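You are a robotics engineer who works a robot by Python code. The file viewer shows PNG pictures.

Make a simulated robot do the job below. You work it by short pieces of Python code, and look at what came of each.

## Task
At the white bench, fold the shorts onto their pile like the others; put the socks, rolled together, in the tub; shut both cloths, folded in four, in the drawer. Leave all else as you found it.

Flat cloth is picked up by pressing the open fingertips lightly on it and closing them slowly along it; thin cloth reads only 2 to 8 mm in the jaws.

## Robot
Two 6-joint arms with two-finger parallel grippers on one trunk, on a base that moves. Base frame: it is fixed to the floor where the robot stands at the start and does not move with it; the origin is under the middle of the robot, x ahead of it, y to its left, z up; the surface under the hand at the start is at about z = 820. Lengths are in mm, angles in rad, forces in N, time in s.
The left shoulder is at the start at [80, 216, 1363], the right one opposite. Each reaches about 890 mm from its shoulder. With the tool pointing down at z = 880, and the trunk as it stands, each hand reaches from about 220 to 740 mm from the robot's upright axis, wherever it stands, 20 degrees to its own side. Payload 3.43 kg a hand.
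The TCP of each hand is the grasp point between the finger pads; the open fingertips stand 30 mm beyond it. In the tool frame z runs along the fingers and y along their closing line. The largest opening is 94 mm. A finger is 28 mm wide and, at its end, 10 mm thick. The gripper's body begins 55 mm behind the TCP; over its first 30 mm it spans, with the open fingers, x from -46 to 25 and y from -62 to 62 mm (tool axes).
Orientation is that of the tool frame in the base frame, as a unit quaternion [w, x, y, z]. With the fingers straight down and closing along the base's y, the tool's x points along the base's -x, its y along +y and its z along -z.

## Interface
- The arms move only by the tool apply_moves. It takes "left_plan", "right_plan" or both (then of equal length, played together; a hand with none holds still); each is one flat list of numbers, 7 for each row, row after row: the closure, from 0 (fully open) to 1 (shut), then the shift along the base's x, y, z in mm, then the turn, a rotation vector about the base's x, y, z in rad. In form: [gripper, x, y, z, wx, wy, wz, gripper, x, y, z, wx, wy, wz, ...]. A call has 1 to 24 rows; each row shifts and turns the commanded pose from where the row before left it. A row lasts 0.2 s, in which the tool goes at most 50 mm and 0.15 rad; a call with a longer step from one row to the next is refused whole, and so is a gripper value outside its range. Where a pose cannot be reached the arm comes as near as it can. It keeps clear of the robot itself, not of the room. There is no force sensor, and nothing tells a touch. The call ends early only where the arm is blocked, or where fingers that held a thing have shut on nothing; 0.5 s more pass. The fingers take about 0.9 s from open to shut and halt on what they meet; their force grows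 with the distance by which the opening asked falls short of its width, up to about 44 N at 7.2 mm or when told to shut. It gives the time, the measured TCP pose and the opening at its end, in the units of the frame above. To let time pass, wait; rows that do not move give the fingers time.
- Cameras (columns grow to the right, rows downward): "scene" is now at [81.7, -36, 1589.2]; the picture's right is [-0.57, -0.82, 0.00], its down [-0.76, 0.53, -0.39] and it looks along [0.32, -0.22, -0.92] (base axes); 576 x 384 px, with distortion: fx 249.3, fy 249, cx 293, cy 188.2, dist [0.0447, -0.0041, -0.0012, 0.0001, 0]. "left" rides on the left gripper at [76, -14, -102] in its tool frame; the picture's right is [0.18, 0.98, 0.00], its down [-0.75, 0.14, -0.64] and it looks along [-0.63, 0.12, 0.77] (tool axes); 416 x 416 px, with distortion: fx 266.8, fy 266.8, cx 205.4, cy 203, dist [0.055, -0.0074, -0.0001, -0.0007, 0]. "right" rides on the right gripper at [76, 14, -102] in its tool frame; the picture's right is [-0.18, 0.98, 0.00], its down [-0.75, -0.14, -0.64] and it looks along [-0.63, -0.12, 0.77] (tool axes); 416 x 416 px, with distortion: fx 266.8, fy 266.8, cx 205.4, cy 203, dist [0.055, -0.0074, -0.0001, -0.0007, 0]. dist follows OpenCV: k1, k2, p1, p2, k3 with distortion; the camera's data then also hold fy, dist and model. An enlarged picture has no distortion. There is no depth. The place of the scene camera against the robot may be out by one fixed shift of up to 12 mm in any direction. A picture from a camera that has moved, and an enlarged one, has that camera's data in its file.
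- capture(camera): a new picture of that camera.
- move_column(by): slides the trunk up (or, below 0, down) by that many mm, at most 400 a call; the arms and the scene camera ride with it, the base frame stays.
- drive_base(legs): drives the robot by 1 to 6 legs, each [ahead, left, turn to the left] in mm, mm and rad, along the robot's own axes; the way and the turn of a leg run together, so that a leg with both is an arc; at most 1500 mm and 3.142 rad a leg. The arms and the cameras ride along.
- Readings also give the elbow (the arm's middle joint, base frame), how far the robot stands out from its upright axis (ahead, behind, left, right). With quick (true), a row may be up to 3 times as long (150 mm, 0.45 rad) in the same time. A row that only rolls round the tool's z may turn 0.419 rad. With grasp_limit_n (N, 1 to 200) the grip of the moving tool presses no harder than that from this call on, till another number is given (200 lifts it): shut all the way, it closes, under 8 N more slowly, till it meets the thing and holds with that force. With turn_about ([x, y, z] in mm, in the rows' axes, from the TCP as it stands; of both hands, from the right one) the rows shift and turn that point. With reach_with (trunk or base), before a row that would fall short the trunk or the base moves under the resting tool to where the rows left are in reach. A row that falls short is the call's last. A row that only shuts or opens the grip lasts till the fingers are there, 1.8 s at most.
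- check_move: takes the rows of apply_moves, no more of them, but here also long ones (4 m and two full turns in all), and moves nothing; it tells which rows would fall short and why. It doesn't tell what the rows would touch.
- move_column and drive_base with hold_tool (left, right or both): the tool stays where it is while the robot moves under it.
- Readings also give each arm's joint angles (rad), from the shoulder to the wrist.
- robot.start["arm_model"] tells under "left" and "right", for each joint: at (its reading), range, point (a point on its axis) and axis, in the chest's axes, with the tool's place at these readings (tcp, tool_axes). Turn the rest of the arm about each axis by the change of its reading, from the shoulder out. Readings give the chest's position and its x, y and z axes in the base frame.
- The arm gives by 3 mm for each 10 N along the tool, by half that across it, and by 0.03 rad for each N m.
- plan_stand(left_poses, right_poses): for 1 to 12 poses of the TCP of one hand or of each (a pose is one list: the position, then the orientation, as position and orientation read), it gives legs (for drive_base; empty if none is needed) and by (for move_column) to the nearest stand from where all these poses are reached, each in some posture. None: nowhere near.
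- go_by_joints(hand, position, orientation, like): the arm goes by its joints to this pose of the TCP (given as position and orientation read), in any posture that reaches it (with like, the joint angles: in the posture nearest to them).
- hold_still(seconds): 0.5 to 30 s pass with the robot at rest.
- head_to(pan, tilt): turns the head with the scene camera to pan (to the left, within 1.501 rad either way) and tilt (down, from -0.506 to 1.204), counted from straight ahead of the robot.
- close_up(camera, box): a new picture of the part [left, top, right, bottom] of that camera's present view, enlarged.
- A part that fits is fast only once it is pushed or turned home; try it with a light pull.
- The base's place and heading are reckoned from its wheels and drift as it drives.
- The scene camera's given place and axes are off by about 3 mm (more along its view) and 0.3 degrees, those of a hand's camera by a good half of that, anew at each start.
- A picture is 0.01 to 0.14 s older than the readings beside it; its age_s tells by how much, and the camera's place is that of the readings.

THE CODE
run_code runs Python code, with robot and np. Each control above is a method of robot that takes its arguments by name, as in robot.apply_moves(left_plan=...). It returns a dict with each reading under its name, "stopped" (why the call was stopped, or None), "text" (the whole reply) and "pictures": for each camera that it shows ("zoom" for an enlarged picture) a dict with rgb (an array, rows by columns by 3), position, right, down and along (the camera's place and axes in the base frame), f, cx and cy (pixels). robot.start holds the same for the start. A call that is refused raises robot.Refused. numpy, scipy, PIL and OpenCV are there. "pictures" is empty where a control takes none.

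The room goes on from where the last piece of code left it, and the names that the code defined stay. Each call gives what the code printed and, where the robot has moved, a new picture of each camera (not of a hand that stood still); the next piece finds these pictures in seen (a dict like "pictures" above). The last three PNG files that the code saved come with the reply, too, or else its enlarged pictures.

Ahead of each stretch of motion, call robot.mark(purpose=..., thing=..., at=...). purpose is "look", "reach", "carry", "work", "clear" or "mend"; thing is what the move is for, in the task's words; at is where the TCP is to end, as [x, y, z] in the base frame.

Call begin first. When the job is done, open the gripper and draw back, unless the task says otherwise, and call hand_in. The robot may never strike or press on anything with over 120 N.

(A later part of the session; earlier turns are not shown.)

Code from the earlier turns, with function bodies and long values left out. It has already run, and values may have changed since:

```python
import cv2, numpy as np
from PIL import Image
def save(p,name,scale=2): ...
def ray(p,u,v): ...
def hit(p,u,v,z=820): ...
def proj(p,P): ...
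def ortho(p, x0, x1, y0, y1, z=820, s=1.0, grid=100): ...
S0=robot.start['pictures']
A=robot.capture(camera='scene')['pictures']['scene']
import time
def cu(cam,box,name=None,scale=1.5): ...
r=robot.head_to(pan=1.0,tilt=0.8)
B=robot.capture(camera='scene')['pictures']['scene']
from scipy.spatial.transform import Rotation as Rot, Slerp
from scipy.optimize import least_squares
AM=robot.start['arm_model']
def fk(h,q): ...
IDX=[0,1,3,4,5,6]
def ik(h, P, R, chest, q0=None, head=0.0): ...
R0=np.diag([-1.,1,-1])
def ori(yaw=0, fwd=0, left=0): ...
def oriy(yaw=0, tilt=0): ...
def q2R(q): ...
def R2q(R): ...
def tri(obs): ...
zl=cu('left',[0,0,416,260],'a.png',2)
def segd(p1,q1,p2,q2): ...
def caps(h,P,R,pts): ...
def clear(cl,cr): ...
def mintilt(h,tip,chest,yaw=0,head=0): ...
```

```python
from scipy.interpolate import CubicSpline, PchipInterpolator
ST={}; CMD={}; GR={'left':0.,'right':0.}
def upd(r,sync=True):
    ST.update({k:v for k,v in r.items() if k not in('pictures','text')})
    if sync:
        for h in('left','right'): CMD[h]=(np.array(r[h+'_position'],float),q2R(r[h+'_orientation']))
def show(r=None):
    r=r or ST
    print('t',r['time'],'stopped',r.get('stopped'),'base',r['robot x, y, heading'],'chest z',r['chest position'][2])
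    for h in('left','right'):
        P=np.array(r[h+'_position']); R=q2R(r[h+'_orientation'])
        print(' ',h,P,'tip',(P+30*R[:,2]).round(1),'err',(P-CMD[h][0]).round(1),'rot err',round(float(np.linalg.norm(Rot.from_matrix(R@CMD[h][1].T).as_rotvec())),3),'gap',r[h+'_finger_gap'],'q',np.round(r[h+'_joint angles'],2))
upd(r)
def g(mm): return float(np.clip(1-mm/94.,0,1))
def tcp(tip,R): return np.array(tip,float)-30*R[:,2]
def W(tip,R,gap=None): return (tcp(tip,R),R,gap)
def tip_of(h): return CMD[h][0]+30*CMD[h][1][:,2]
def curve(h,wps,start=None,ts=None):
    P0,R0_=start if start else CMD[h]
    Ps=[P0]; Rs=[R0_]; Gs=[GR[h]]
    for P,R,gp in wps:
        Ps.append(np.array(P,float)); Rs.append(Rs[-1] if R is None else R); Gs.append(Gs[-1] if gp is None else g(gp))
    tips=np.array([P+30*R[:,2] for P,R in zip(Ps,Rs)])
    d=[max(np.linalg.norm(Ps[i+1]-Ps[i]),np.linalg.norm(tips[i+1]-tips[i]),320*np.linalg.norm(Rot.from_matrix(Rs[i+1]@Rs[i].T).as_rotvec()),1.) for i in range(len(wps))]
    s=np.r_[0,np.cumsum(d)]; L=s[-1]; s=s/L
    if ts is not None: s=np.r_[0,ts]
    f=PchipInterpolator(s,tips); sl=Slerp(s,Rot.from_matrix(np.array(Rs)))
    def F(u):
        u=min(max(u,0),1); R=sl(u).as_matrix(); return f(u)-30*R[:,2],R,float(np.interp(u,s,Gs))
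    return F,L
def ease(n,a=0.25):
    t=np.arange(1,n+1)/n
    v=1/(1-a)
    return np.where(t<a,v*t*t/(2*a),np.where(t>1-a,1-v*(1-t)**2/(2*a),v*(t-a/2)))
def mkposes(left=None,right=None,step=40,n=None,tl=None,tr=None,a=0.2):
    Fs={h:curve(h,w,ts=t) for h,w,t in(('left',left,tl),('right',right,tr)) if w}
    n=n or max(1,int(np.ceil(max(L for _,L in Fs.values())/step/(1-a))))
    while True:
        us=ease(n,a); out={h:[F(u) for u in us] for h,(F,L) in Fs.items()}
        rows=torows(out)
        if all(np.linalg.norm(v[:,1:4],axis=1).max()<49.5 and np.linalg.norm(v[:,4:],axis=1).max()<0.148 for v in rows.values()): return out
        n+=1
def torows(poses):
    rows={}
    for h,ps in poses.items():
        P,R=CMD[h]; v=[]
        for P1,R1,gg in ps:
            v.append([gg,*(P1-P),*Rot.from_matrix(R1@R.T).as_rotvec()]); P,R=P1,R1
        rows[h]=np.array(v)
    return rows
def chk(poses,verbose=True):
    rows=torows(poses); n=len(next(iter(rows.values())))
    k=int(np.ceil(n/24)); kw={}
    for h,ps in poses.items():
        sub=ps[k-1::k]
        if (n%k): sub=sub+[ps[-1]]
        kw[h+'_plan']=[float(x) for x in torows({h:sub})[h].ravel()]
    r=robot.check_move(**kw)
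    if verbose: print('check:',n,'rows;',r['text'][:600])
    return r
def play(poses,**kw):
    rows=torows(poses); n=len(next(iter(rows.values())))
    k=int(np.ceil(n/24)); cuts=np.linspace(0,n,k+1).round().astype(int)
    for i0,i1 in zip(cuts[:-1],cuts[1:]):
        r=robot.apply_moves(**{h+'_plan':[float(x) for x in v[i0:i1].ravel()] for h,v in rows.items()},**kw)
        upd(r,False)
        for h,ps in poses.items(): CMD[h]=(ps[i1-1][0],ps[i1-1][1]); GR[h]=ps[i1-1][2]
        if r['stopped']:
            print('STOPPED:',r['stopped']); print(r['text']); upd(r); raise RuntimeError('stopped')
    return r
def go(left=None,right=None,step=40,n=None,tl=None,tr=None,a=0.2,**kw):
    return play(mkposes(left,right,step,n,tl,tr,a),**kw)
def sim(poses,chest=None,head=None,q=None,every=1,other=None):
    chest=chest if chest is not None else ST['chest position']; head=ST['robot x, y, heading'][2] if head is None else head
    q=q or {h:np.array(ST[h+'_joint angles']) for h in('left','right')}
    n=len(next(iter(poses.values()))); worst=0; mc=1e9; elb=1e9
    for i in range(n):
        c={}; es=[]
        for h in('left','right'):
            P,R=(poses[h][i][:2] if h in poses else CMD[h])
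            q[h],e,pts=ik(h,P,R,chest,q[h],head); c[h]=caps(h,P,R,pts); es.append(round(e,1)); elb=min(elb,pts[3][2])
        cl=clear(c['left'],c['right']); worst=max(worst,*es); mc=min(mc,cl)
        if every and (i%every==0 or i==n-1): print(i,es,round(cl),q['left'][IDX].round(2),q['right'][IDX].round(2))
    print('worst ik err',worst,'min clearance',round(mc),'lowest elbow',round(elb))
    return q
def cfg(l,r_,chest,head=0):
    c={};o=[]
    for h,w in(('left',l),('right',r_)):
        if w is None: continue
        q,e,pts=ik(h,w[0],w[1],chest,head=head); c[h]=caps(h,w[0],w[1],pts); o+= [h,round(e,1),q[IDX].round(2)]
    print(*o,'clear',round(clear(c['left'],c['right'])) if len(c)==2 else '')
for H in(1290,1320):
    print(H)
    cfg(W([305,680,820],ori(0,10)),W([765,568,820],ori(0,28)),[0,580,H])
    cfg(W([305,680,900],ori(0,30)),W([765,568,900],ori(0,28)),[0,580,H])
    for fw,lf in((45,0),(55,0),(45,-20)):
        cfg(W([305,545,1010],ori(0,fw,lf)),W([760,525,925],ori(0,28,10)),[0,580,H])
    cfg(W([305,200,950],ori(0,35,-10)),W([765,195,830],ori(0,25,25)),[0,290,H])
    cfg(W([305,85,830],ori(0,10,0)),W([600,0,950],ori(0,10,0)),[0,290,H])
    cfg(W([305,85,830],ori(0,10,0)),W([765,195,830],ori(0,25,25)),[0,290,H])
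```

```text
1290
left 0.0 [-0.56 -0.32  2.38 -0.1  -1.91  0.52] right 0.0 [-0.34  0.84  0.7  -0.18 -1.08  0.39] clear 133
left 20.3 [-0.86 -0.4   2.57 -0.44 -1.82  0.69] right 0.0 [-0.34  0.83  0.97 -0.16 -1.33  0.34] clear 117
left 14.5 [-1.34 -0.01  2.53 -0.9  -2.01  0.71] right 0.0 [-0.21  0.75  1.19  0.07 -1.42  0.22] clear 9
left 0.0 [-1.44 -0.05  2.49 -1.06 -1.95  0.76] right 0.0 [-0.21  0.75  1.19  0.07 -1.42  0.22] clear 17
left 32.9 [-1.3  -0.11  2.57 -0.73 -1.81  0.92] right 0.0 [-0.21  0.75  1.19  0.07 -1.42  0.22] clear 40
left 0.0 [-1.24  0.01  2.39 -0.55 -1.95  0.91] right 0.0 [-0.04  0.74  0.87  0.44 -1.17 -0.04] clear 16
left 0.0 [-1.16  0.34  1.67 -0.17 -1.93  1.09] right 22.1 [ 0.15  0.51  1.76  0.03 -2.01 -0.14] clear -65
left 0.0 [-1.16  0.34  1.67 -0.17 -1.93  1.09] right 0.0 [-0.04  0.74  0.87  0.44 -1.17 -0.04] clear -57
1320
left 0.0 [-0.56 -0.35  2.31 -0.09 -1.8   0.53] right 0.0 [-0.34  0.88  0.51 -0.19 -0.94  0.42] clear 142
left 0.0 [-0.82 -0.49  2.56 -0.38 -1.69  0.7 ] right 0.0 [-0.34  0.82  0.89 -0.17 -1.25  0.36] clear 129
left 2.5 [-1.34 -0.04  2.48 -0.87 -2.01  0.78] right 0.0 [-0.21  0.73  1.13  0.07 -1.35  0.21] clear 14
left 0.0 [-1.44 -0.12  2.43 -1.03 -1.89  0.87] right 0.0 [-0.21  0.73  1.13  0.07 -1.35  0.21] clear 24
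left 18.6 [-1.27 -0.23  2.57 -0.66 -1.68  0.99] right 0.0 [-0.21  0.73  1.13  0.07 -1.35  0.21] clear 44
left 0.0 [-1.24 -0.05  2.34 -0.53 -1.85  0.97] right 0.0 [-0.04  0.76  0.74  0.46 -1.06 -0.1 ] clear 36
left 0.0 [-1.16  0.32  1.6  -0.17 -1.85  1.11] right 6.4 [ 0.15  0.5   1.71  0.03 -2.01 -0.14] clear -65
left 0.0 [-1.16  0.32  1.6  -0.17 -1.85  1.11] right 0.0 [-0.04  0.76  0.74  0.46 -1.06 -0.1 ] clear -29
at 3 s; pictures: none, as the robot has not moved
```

```python
def Rz(d): return Rot.from_rotvec([0,0,np.radians(d)]).as_matrix()
for H in(1320,1362):
  for Ry in (540,570):
    print('---',H,Ry)
    t=32 if H==1320 else 38
    cfg(W([310,680,820],ori(0,5)),W([755,568,820],ori(0,t)),[0,Ry,H])
    L1=W([320,580,985],ori(0,42,0)); R1=W([752,545,895],ori(0,t,15))
    cfg(L1,R1,[0,Ry,H])
    for hd in (10,15):
        # base so that the far tip lands at y=222
        by=222-(Rz(hd)@[752,545-Ry,0])[1]
        b=np.array([0,by,0])
        print(' base',b.round(),hd,'left tip',(b+Rz(hd)@[320,580-Ry,985]).round(),'right tip',(b+Rz(hd)@[752,545-Ry,895]).round())
        for lf in(0,-15):
            cfg(W([310,85,830],Rz(hd)@ori(0,10,lf)),W([755,197,830],Rz(hd)@ori(0,t,25)),[0,by,H],np.radians(hd))
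```

```text
--- 1320 540
left 0.0 [-0.35 -0.34  2.3  -0.03 -1.88  0.34] right 0.0 [-0.42  0.84  0.57 -0.27 -0.91  0.53] clear 144
left 12.3 [-1.15 -0.23  2.57 -0.74 -1.91  0.76] right 0.0 [-0.29  0.67  1.1   0.09 -1.16  0.28] clear 56
 base [ 0. 86.  0.] 10 left tip [308. 181. 985.] right tip [740. 222. 895.]
left 0.0 [-0.97 -0.03  2.05 -0.15 -1.92  0.91] right 0.0 [-0.17  0.68  0.85  0.4  -0.91  0.03] clear 25
left 0.0 [-0.85 -0.17  2.16  0.04 -1.68  0.86] right 0.0 [-0.17  0.68  0.85  0.4  -0.91  0.03] clear 66
 base [ 0. 23.  0.] 15 left tip [299. 144. 985.] right tip [725. 222. 895.]
left 0.0 [-0.88 -0.09  2.11 -0.14 -1.91  0.82] right 0.0 [-0.16  0.73  0.75  0.42 -0.88 -0.01] clear 62
left 0.0 [-0.73 -0.22  2.21  0.08 -1.68  0.75] right 0.0 [-0.16  0.73  0.75  0.42 -0.88 -0.01] clear 100
--- 1320 570
left 0.0 [-0.47 -0.3   2.28 -0.04 -1.9   0.45] right 0.0 [-0.37  0.77  0.72 -0.23 -0.97  0.45] clear 127
left 0.0 [-1.19 -0.17  2.55 -0.73 -1.94  0.76] right 0.0 [-0.24  0.64  1.15  0.13 -1.19  0.23] clear 39
 base [  0. 116.   0.] 10 left tip [313. 181. 985.] right tip [745. 222. 895.]
left 0.0 [-1.03  0.03  1.99 -0.16 -1.92  0.97] right 0.0 [-0.12  0.64  0.92  0.42 -0.96 -0.01] clear 7
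left 0.0 [-0.93 -0.12  2.11  0.02 -1.68  0.93] right 0.0 [-0.12  0.64  0.92  0.42 -0.96 -0.01] clear 48
 base [ 0. 52.  0.] 15 left tip [307. 144. 985.] right tip [733. 222. 895.]
left 0.0 [-0.95 -0.04  2.06 -0.15 -1.92  0.89] right 0.0 [-0.12  0.67  0.85  0.43 -0.94 -0.04] clear 44
left 0.0 [-0.82 -0.18  2.17  0.05 -1.68  0.84] right 0.0 [-0.12  0.67  0.85  0.43 -0.94 -0.04] clear 80
--- 1362 540
left 0.0 [-0.35 -0.36  2.19 -0.03 -1.74  0.34] right 0.3 [-0.43  0.92  0.22 -0.49 -0.58  0.77] clear 160
left 0.0 [-1.13 -0.34  2.52 -0.66 -1.76  0.86] right 0.0 [-0.3   0.6   1.06  0.06 -0.94  0.28] clear 54
 base [ 0. 86.  0.] 10 left tip [308. 181. 985.] right tip [740. 222. 895.]
left 0.0 [-0.97 -0.06  1.95 -0.15 -1.78  0.93] right 0.0 [-0.18  0.65  0.71  0.47 -0.66 -0.08] clear 29
left 0.0 [-0.85 -0.2   2.05  0.04 -1.54  0.86] right 0.0 [-0.18  0.65  0.71  0.47 -0.66 -0.08] clear 85
 base [ 0. 23.  0.] 15 left tip [299. 144. 985.] right tip [725. 222. 895.]
left 0.0 [-0.88 -0.12  2.01 -0.14 -1.77  0.84] right 0.0 [-0.17  0.72  0.59  0.51 -0.62 -0.14] clear 68
left 0.0 [-0.73 -0.25  2.1   0.08 -1.54  0.74] right 0.0 [-0.17  0.72  0.59  0.51 -0.62 -0.14] clear 124
--- 1362 570
left 0.0 [-0.47 -0.33  2.16 -0.04 -1.76  0.46] right 0.0 [-0.38  0.75  0.56 -0.36 -0.71  0.58] clear 133
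left 0.0 [-1.19 -0.26  2.46 -0.69 -1.81  0.88] right 0.0 [-0.25  0.57  1.11  0.1  -0.97  0.22] clear 36
 base [  0. 116.   0.] 10 left tip [313. 181. 985.] right tip [745. 222. 895.]
left 0.0 [-1.03 -0.    1.88 -0.15 -1.79  0.99] right 0.0 [-0.13  0.6   0.8   0.49 -0.72 -0.12] clear 11
left 0.0 [-0.93 -0.14  2.    0.02 -1.55  0.93] right 0.0 [-0.13  0.6   0.8   0.49 -0.72 -0.12] clear 66
 base [ 0. 52.  0.] 15 left tip [307. 144. 985.] right tip [733. 222. 895.]
left 0.0 [-0.95 -0.07  1.96 -0.15 -1.78  0.91] right 0.0 [-0.12  0.65  0.72  0.51 -0.69 -0.16] clear 48
left 0.0 [-0.82 -0.21  2.06  0.05 -1.54  0.83] right 0.0 [-0.12  0.65  0.72  0.51 -0.69 -0.16] clear 104
at 3 s; pictures: none, as the robot has not moved
```

```python
Ry,hd0=560,4
def toRob(tip,R,by=Ry,hd=hd0,bx=0): return Rz(-hd)@(np.array(tip,float)-[bx,by,0]),Rz(-hd)@R
tl,Rl=toRob([318,678,935],ori(0,17)); tr,Rr=toRob([735,565,935],ori(0,25))
ps=mkposes(left=[W(tl,Rl,50)],right=[W([365,-490,945],ori(0,5)),W([560,-290,965],ori(0,15)),W(tr,Rr,50)])
sim(ps,every=4); c=chk(ps)
```

```text
0 [np.float64(0.0), np.float64(0.0)] 283 [-0.51  0.49  1.52 -0.   -2.    0.51] [ 0.78  0.15  1.86  0.   -2.01 -0.77]
4 [np.float64(6.1), np.float64(28.4)] 281 [-0.52  0.36  1.71 -0.02 -2.01  0.49] [ 0.79  0.12  2.08  0.09 -2.01 -0.74]
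8 [np.float64(9.7), np.float64(13.3)] 234 [-0.53  0.18  1.97 -0.06 -2.01  0.47] [ 0.44  0.2   2.05  0.1  -2.01 -0.38]
12 [np.float64(6.6), np.float64(0.0)] 171 [-0.54  0.01  2.19 -0.09 -2.01  0.45] [ 0.08  0.36  1.82  0.02 -1.9  -0.06]
16 [np.float64(0.0), np.float64(0.0)] 124 [-0.56 -0.15  2.37 -0.13 -2.    0.43] [-0.17  0.53  1.48 -0.08 -1.64  0.19]
20 [np.float64(0.0), np.float64(0.0)] 110 [-0.58 -0.29  2.48 -0.15 -1.93  0.44] [-0.3   0.7   1.11 -0.16 -1.41  0.37]
21 [np.float64(0.0), np.float64(0.0)] 110 [-0.58 -0.29  2.48 -0.15 -1.93  0.44] [-0.31  0.71  1.09 -0.16 -1.39  0.37]
worst ik err 28.5 min clearance 110 lowest elbow 998
check: 22 rows; left hand would fall short: row 4, 5, 7, 9 (row 4: joint 5 at its end (1 is at the shoulder); short by 10.0 mm and 0.017 rad; another posture of the arm reaches the last pose; with reach_with the robot looks for a place from which the rows are in reach)
right hand would fall short: row 2, 3, 4 (row 2: joint 5 at its end (1 is at the shoulder); short by 13.0 mm and 0.017 rad; the last pose is in reach with the trunk moved by -200.0 mm; with reach_with the robot looks for a place from which the rows are in reach)
at 3 s; pictures: scene
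```

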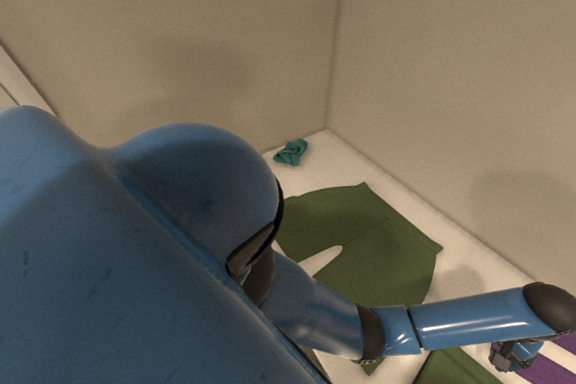

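```python
def sim(poses,chest=None,head=None,q=None,every=0):
    chest=chest if chest is not None else ST['chest position']; head=ST['robot x, y, heading'][2] if head is None else head
    q=dict(q) if q else {h:np.array(ST[h+'_joint angles']) for h in('left','right')}
    n=len(next(iter(poses.values()))); worst=0; mc=1e9; elb=1e9
    for i in range(n):
        c={}; es=[]
        for h in('left','right'):
            P,R=(poses[h][i][:2] if h in poses else CMD[h])
            q[h],e,pts=ik(h,P,R,chest,q[h],head); c[h]=caps(h,P,R,pts); es.append(round(float(e),1)); elb=min(elb,pts[3][2])
        cl=clear(c['left'],c['right']); worst=max(worst,*es); mc=min(mc,cl)
        if (every and (i%every==0 or i==n-1)) or max(es)>1: print(i,es,round(cl),q['left'][IDX].round(2),q['right'][IDX].round(2))
    print('rows',n,'worst ik err',worst,'min clearance',round(mc),'lowest elbow',round(elb))
    return q
ps=mkposes(left=[W([450,10,928],ori(0,12)),W(tl,Rl,50)],right=[W([380,-495,930],ori(0,15,-10)),W([560,-300,950],ori(0,22,-3)),W(tr,Rr,50)])
sim(ps); c=chk(ps); print({k:v for k,v in c.items() if k not in('pictures',)})
```

```text
rows 22 worst ik err 0.4 min clearance 109 lowest elbow 998
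check: 22 rows; every row is in reach
{'stopped': None, 'text': 'every row is in reach', 'every row is in reach': ''}
at 3 s; pictures: scene
```

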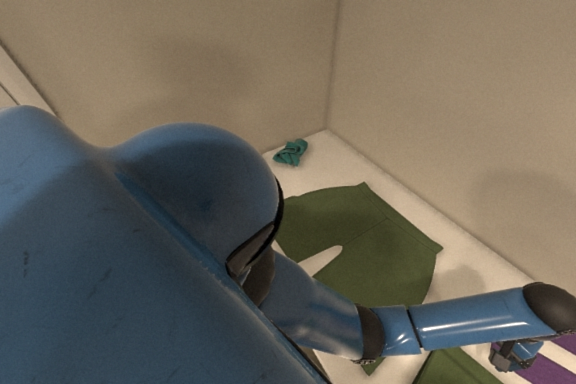

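```python
robot.mark(purpose="reach",thing="the shorts' left edge",at=[310,680,850])
t0=time.time()
r=play(ps); show()
r=robot.head_to(pan=0.0,tilt=1.05); upd(r,False)
C=robot.capture(camera='scene')['pictures']['scene']; save(C,'a.png')
print(time.time()-t0)
```

```text
t 8.0 stopped None base [1.0, -0.1, -0.0] chest z 1362.4
  left [316.6  96.7 963.5] tip [325.3  95.9 934.8] err [-0.1  0.6 -0.2] rot err 0.006 gap 50.2 q [-0.57 -0.29  0.    2.48 -0.14 -1.92  0.43]
  right [720.9 -45.  961.7] tip [733.6 -45.9 934.6] err [-0.   0.4 -0.5] rot err 0.006 gap 48.9 q [-0.31  0.71  0.    1.1  -0.16 -1.39  0.37]
7.93080735206604
at 10 s; pictures: scene, right, left, a.png
```

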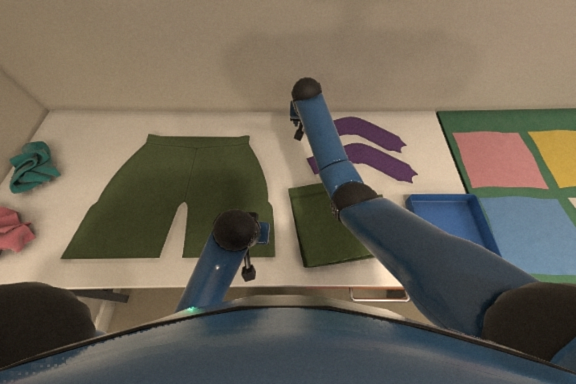

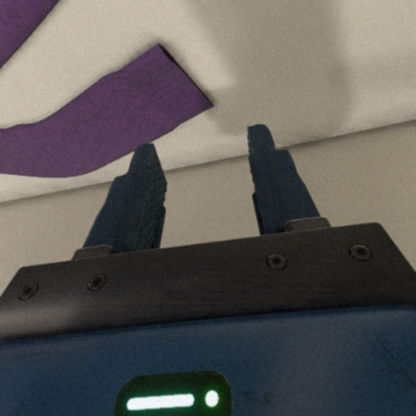

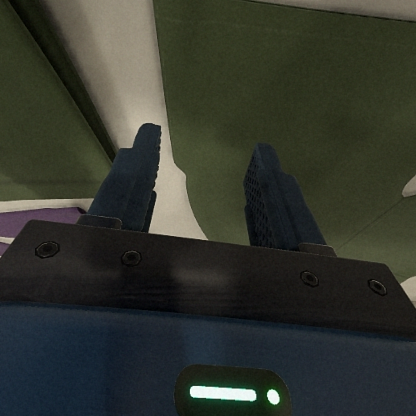

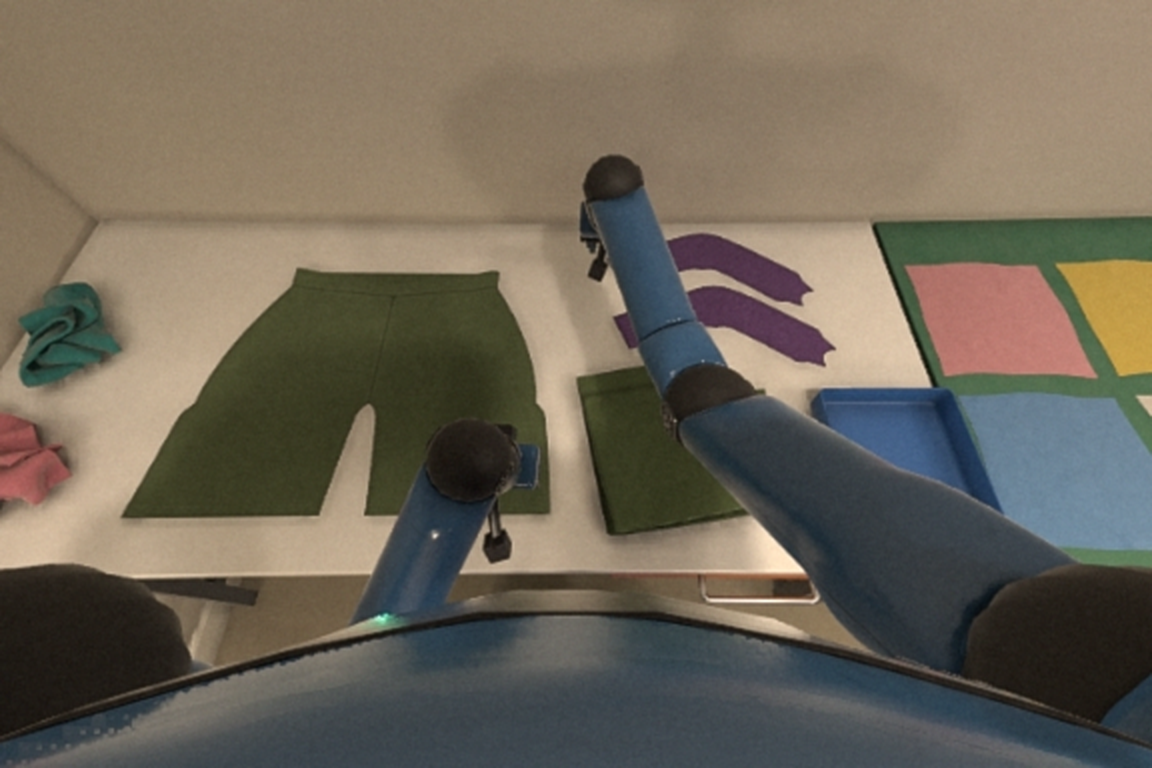

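```python
def cap(c): return robot.capture(camera=c)['pictures'][c]
L1=cap('left'); R1=cap('right')
zL1=cu('left',[0,0,260,260],'a.png',2)
save(ortho(R1,550,950,-350,100,s=2),'b.png',1)
save(np.concatenate([ortho(L1,250,750,-150,450,s=1.3),ortho(C,250,750,-150,450,s=1.3)],1),'c.png',1)
```

```text
at 10 s; pictures: a.png, b.png, c.png
```

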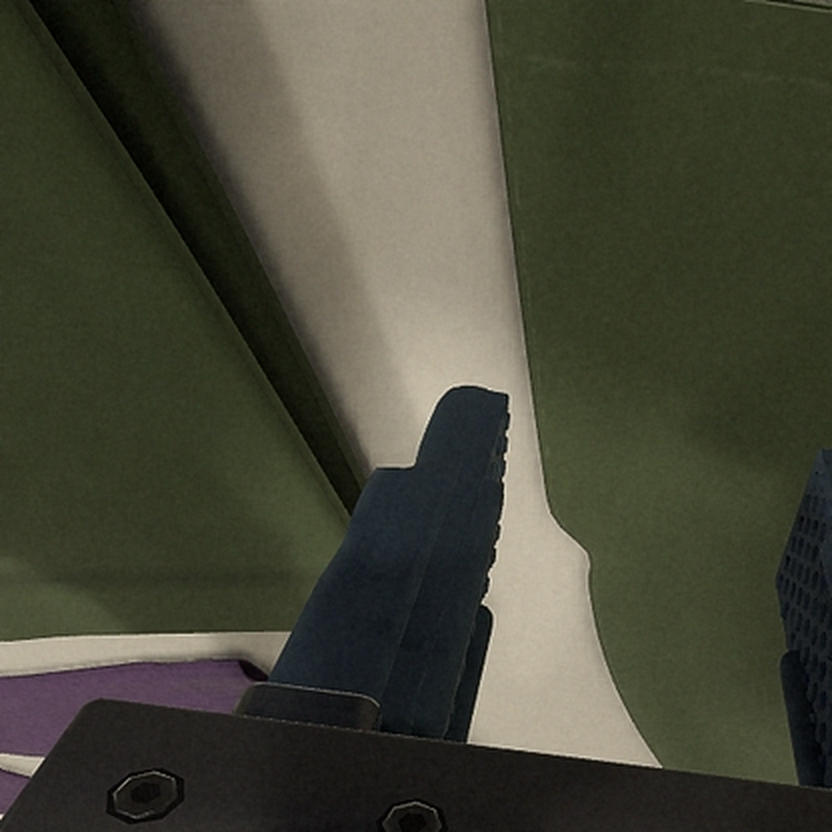

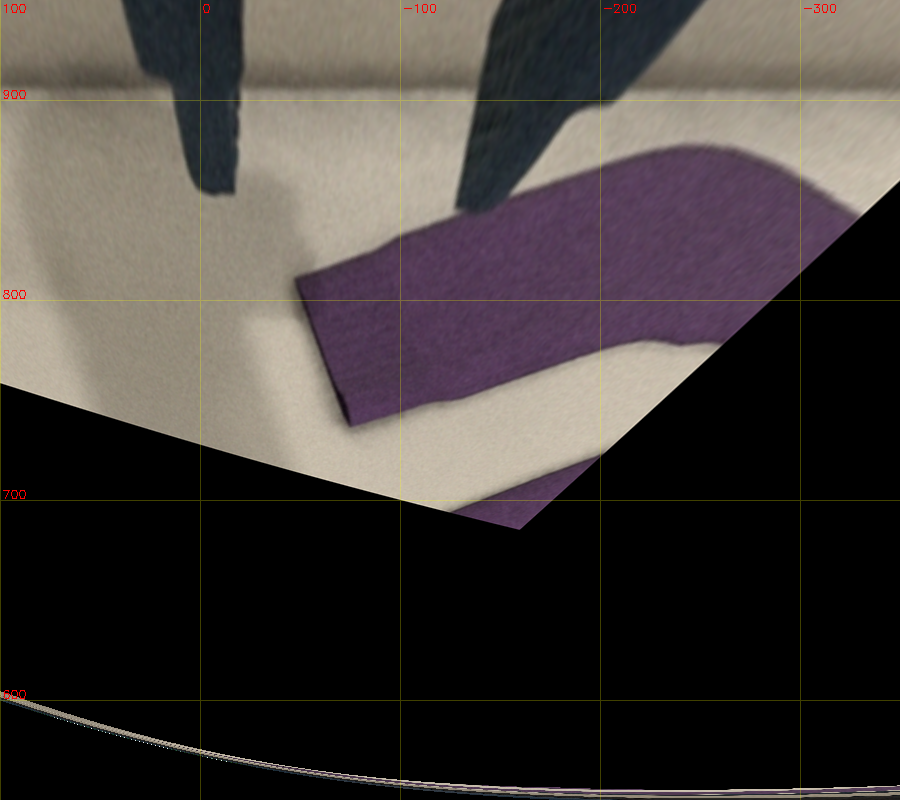

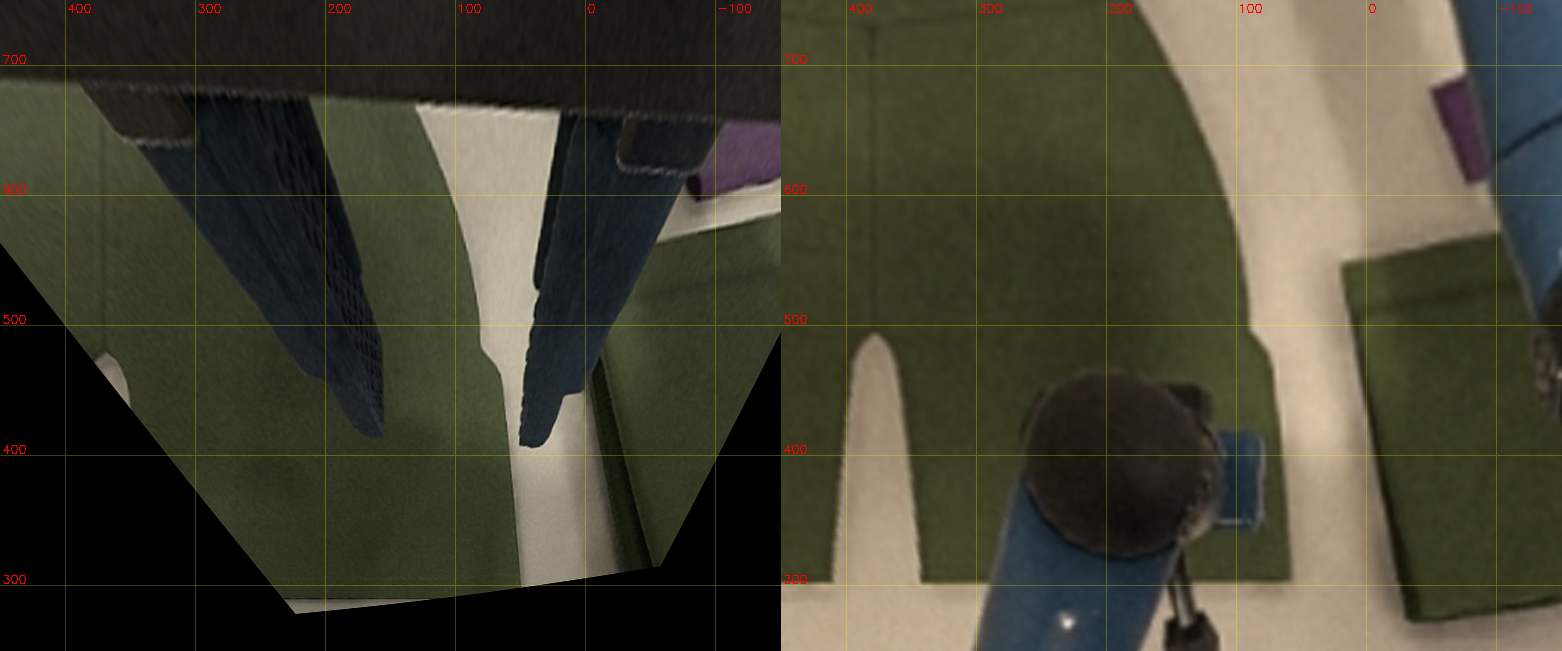

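```python
SOFF=np.array([11.5,8,6.])
def fix(p):
    p=dict(p); p['position']=np.array(p['position'])-Rot.from_rotvec([0,0,ST['robot x, y, heading'][2]]).as_matrix()@SOFF; return p
def cap(c):
    p=robot.capture(camera=c)['pictures'][c]
    return fix(p) if c=='scene' else p
def cu(cam,box,name=None,scale=1.5):
    z=robot.close_up(camera=cam,box=[int(b) for b in box])['pictures']['zoom']
    if name: save(z,name,scale)
    return fix(z) if cam=='scene' else z
Cf=fix(C)
r=robot.drive_base(legs=[[0,560,0.07]]); upd(r); show(); print(r['text'])
```

```text
t 13.2 stopped None base [-18.6, 562.7, 0.066] chest z 1362.4
  left [291.9 686.5 963.9] tip [300.6 686.2 935.2] err [0. 0. 0.] rot err 0.0 gap 50.2 q [-0.57 -0.29  0.    2.49 -0.14 -1.93  0.44]
  right [705.2 572.2 962.2] tip [718.  572.1 935.1] err [0. 0. 0.] rot err 0.0 gap 48.9 q [-0.31  0.71  0.    1.1  -0.16 -1.39  0.37]
time: 13.2
left_position: [291.9, 686.5, 963.9]
left_orientation: [0.147, 0.002, 0.989, -0.004]
left_finger_gap: 50.2
left_joint angles: [-0.574, -0.293, 0.0, 2.487, -0.145, -1.929, 0.435]
left_elbow: [-12.0, 822.0, 1005.0]
right_position: [705.2, 572.2, 962.2]
right_orientation: [0.218, 0.0, 0.976, -0.001]
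right_finger_gap: 48.9
right_joint angles: [-0.309, 0.707, 0.0, 1.096, -0.161, -1.391, 0.37]
right_elbow: [322.0, 455.0, 1111.0]
trunk travel left (down, up): [-694.0, 146.0]
robot x, y, heading: [-18.6, 562.7, 0.066]
stands out: [750.0, 340.0, 350.0, 340.0]
chest position: [-17.0, 570.1, 1362.4]
chest axes: [[0.9978, 0.0665, -0.0003], [-0.0665, 0.9978, -0.0018], [0.0002, 0.0018, 1.0]]
head pan, tilt: [0.002, 1.051]
at 13 s; pictures: scene, right, left
```

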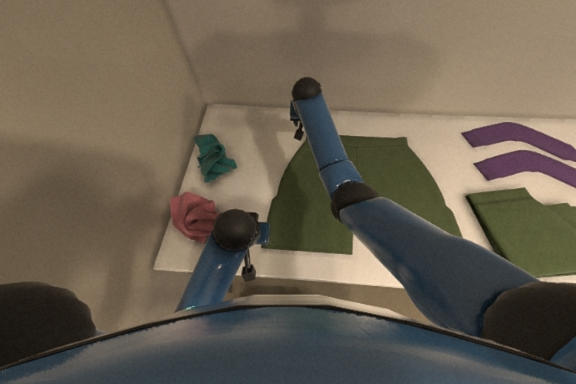

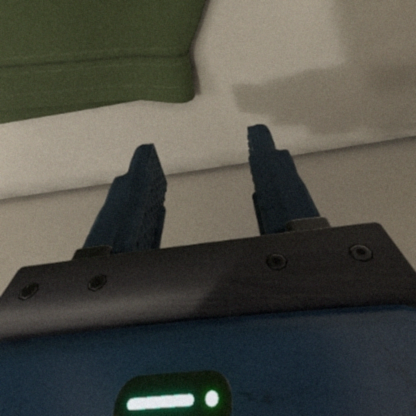

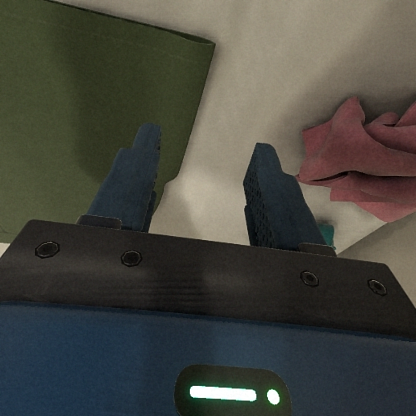

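```python
r=robot.move_column(by=-42); upd(r); show(); print(r['chest position'],r['chest axes'])
rr=robot.capture(camera='left'); print(rr['text'])
L2=cap('left'); R2=cap('right'); S2=cap('scene')
save(np.concatenate([ortho(L2,220,520,550,850,z=822,s=2.5,grid=50),ortho(R2,620,920,420,720,z=822,s=2.5,grid=50)],1),'a.png',1)
save(ortho(S2,150,950,-100,1100,z=822,s=1),'b.png',1)
z=cu('left',[100,0,300,200],'c.png',2)
```

```text
t 14.3 stopped None base [-18.5, 562.3, 0.066] chest z 1320.9
  left [292.2 684.2 922.7] tip [301. 684. 894.] err [0. 0. 0.] rot err 0.0 gap 50.2 q [-0.57 -0.29  0.    2.48 -0.15 -1.93  0.44]
  right [705.3 570.3 920.6] tip [718.1 570.3 893.5] err [0. 0. 0.] rot err 0.0 gap 48.9 q [-0.31  0.71  0.    1.09 -0.16 -1.39  0.37]
[-17.3, 567.7, 1320.9] [[0.9978, 0.0664, 0.0001], [-0.0664, 0.9978, -0.0001], [-0.0001, 0.0001, 1.0]]
taken
at 14 s; pictures: scene, right, left, a.png, b.png, c.png
```

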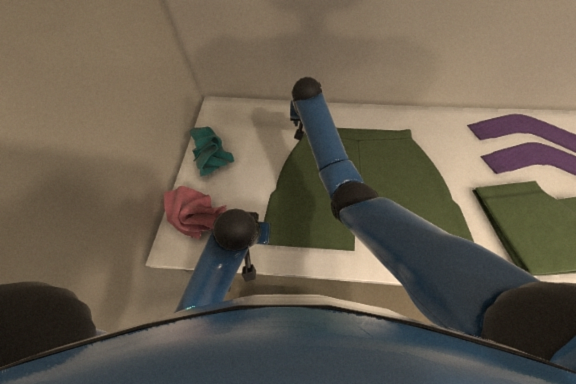

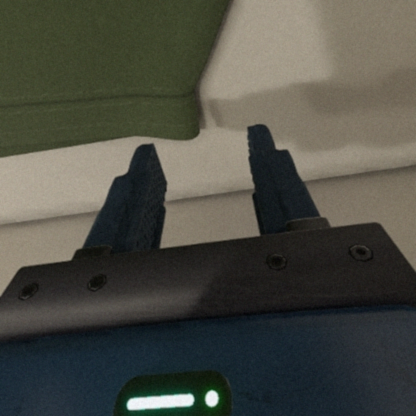

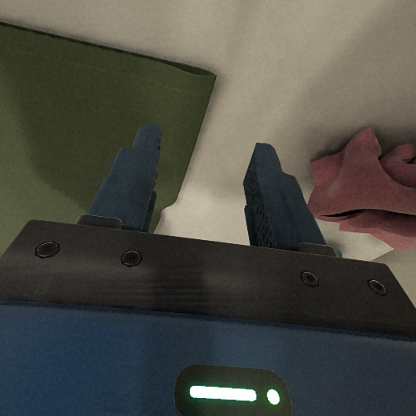

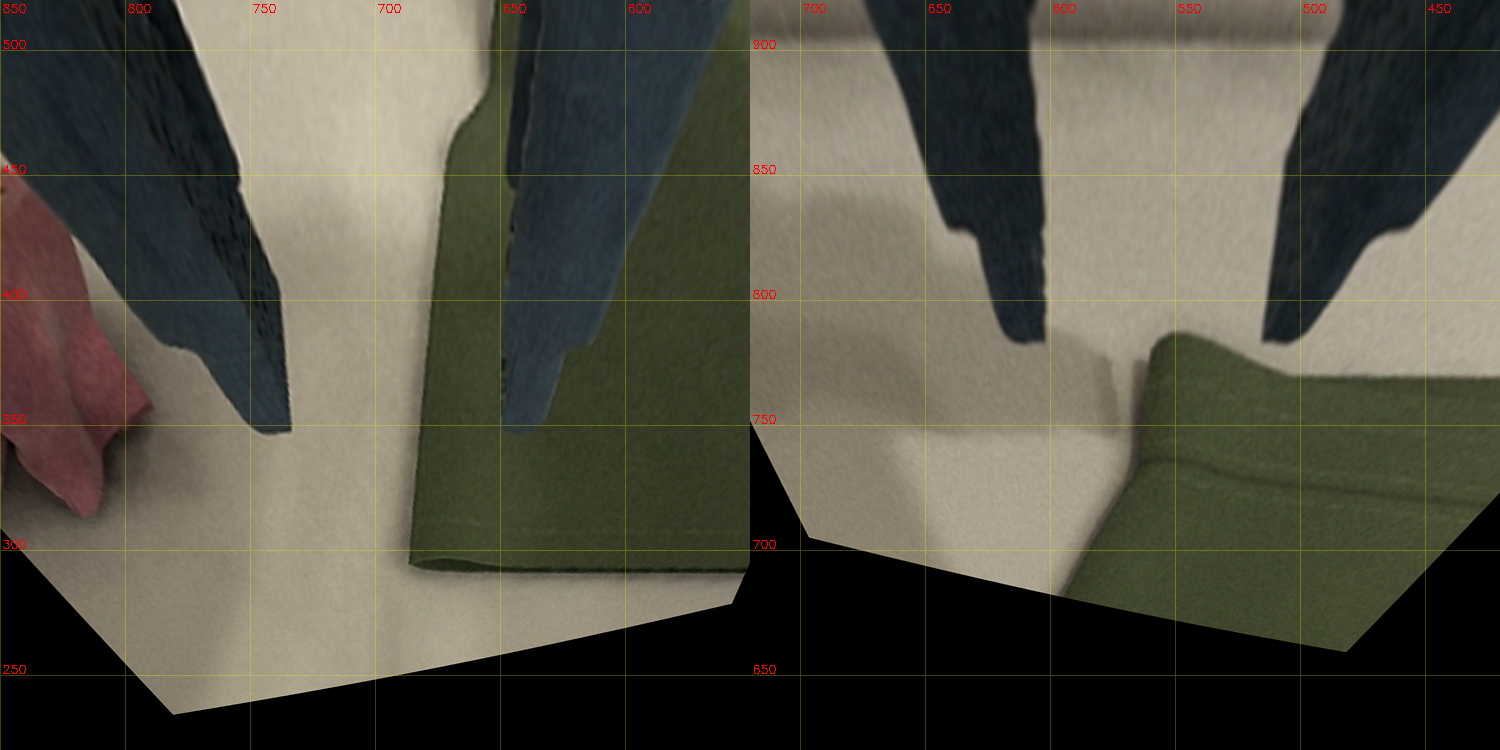

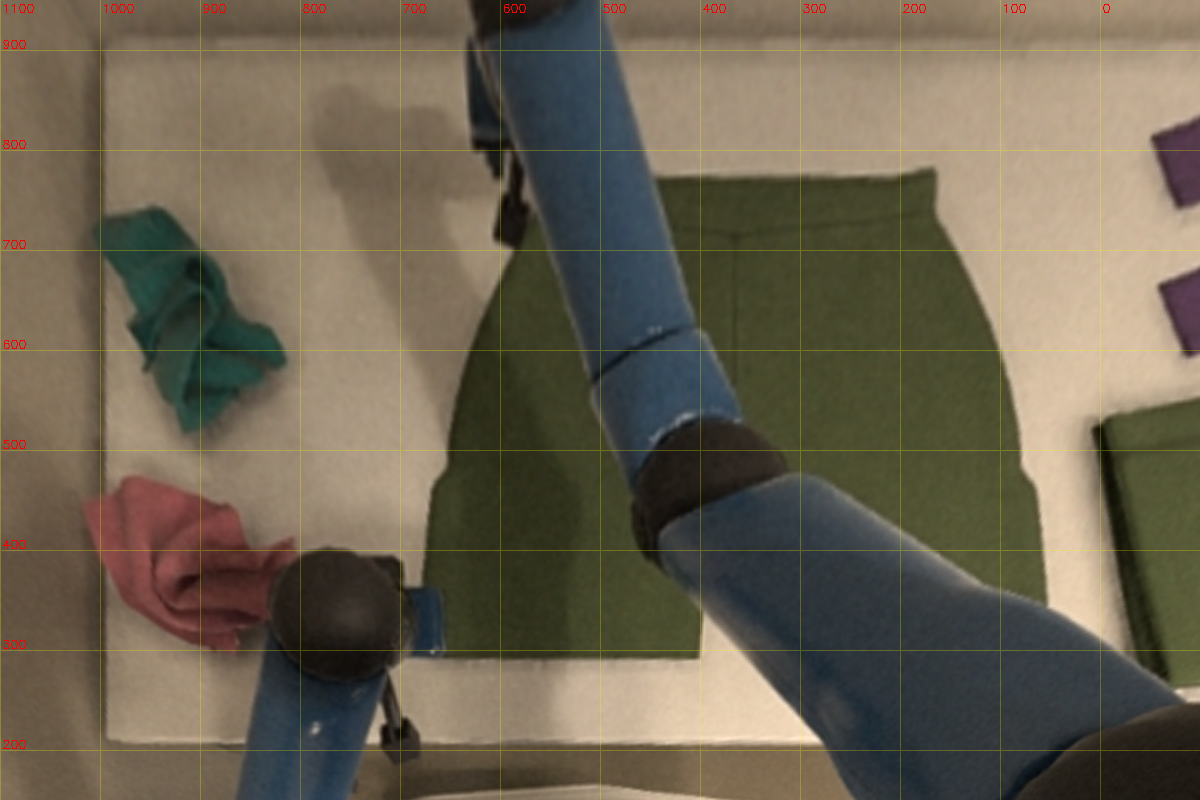

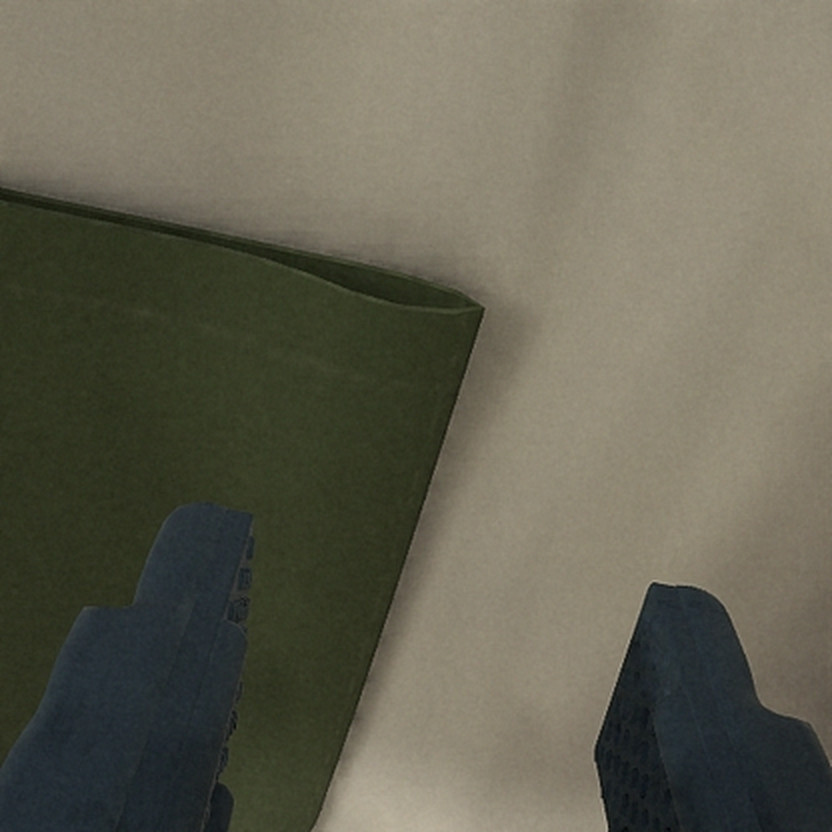

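```python
def overlay(p,pts,name,scale=2,lines=True):
    im=np.array(Image.fromarray(p['rgb']).resize((p['rgb'].shape[1]*scale,p['rgb'].shape[0]*scale),Image.LANCZOS))
    uv=(proj(p,pts)+0.5)*scale
    for u,v in uv: cv2.circle(im,(int(u),int(v)),3,(255,0,0),-1)
    save(im,name,1)
P,R=CMD['left']; gp=ST['left_finger_gap']/2
z=cu('left',[90,90,330,330])
overlay(z,[P+R@[sx*14,sy*(gp+d),30] for sx in(1,-1) for sy in(1,-1) for d in(0,10)],'a.png')
def low(R,gap=0):
    # how far the lowest fingertip corner is under the tip centre
    return 14*abs(R[2,0])+(gap/2+5)*abs(R[2,1])
def Wl(x,y,z,R,gap=None): return W([x,y,z+low(R)],R,gap)
RL=ori(0,6); RR=ori(0,30)
ps=mkposes(left=[Wl(311,670,850,RL,42),Wl(311,669,822,RL,42)],right=[Wl(750,552,850,RR,46),Wl(756,548,822,RR,46)],step=25)
sim(ps,every=3); c=chk(ps)
```

```text
0 [0.0, 0.0] 110 [-0.57 -0.26  2.45 -0.13 -1.95  0.44] [-0.3   0.72  1.05 -0.16 -1.34  0.36]
3 [0.0, 0.0] 124 [-0.53 -0.19  2.23 -0.05 -1.95  0.44] [-0.26  0.75  0.81 -0.18 -1.07  0.38]
4 [0.0, 0.0] 125 [-0.53 -0.21  2.21 -0.05 -1.91  0.45] [-0.26  0.77  0.75 -0.19 -1.03  0.38]
rows 5 worst ik err 0 min clearance 110 lowest elbow 958
check: 5 rows; every row is in reach
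at 14 s; pictures: scene, a.png
```

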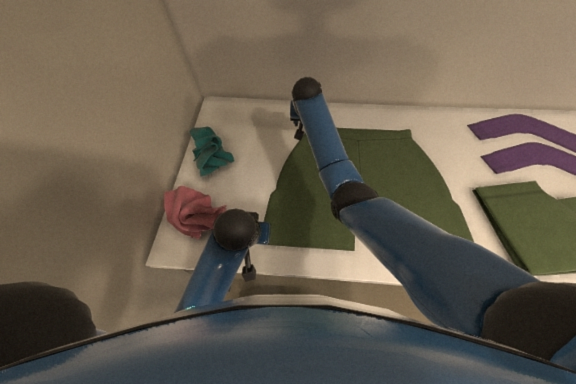

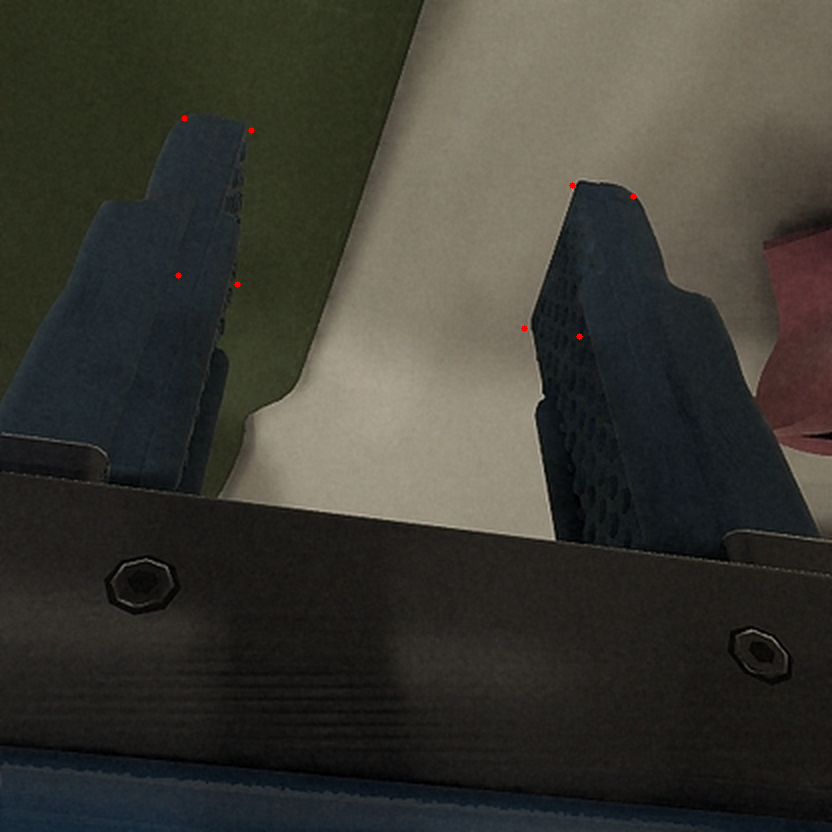

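```python
RR=ori(0,26)
ps=mkposes(left=[Wl(311,670,850,RL,42),Wl(311,669,821,RL,42)],right=[Wl(752,552,850,RR,46),Wl(758,548,821,RR,46)],step=20)
sim(ps,every=3)
robot.mark(purpose="reach",thing="the shorts' left edge",at=[311,669,852])
play(ps); show()
```

```text
0 [0.0, 0.0] 111 [-0.57 -0.27  2.46 -0.13 -1.94  0.44] [-0.3   0.72  1.05 -0.16 -1.36  0.36]
3 [0.0, 0.0] 125 [-0.53 -0.18  2.27 -0.05 -1.99  0.44] [-0.26  0.81  0.77 -0.15 -1.15  0.36]
5 [0.0, 0.0] 132 [-0.53 -0.21  2.2  -0.05 -1.9   0.45] [-0.25  0.85  0.6  -0.16 -1.03  0.37]
rows 6 worst ik err 0 min clearance 111 lowest elbow 958
t 16.2 stopped None base [-18.6, 562.3, 0.066] chest z 1321.0
  left [307.1 669.5 853.1] tip [310.2 669.3 823.3] err [-0.8  0.5  0.8] rot err 0.008 gap 40.9 q [-0.52 -0.21  0.    2.21 -0.04 -1.91  0.44]
  right [744.5 548.  856.1] tip [757.6 547.9 829.1] err [-0.3  0.   2. ] rot err 0.005 gap 46.0 q [-0.25  0.85  0.    0.61 -0.16 -1.04  0.37]
at 16 s; pictures: scene, right, left
```

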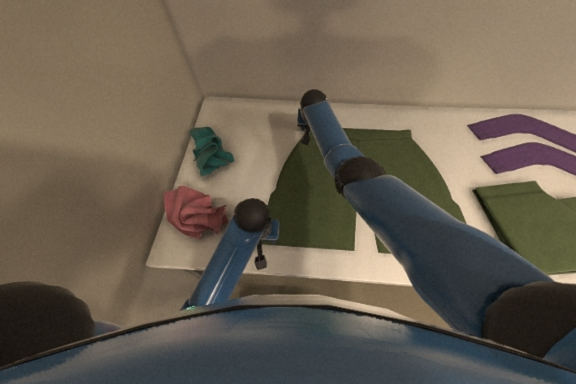

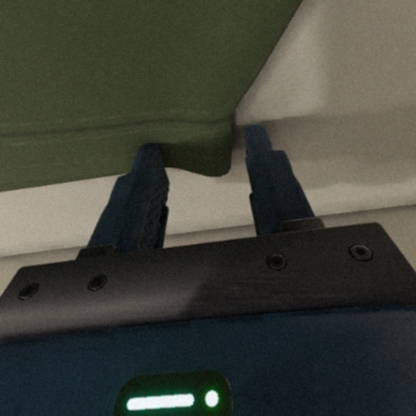

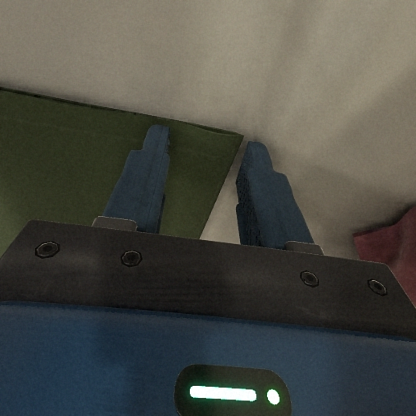

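```python
def pinch(shift,dz=None,n=6,hold=2,**kw):
    # shift: {hand: xyz shift of the TCP while shutting}
    ps={}
    for h,s in shift.items():
        P,R=CMD[h]; g0=GR[h]; s=np.array(s,float); d=np.array([0,0,(dz or {}).get(h,0)])
        ps[h]=[(P+s*(i/n)+d,R,g0+(1-g0)*i/n) for i in range(1,n+1)]
        ps[h]+=[ps[h][-1]]*hold
    return play(ps,**kw)
robot.mark(purpose="reach",thing="the shorts' left edge",at=[308,654,851])
pinch({'left':[0,-15,0],'right':[0,-17,0]},{'left':-1.0,'right':-0.3}); show()
a=cu('left',[110,60,310,260]); b=cu('right',[110,60,310,260])
save(np.concatenate([a['rgb'],b['rgb']],1),'a.png',1.6)
```

```text
t 17.9 stopped None base [-18.5, 562.3, 0.066] chest z 1320.9
  left [307.7 654.5 853.5] tip [311.  654.7 823.7] err [-0.2  0.5  2.2] rot err 0.008 gap 2.9 q [-0.58 -0.18  0.    2.19 -0.06 -1.91  0.49]
  right [744.8 533.2 857. ] tip [758.1 533.3 830.1] err [-0.   2.2  3.2] rot err 0.005 gap 7.8 q [-0.23  0.82  0.    0.68 -0.14 -1.06  0.34]
at 18 s; pictures: scene, right, left, a.png
```

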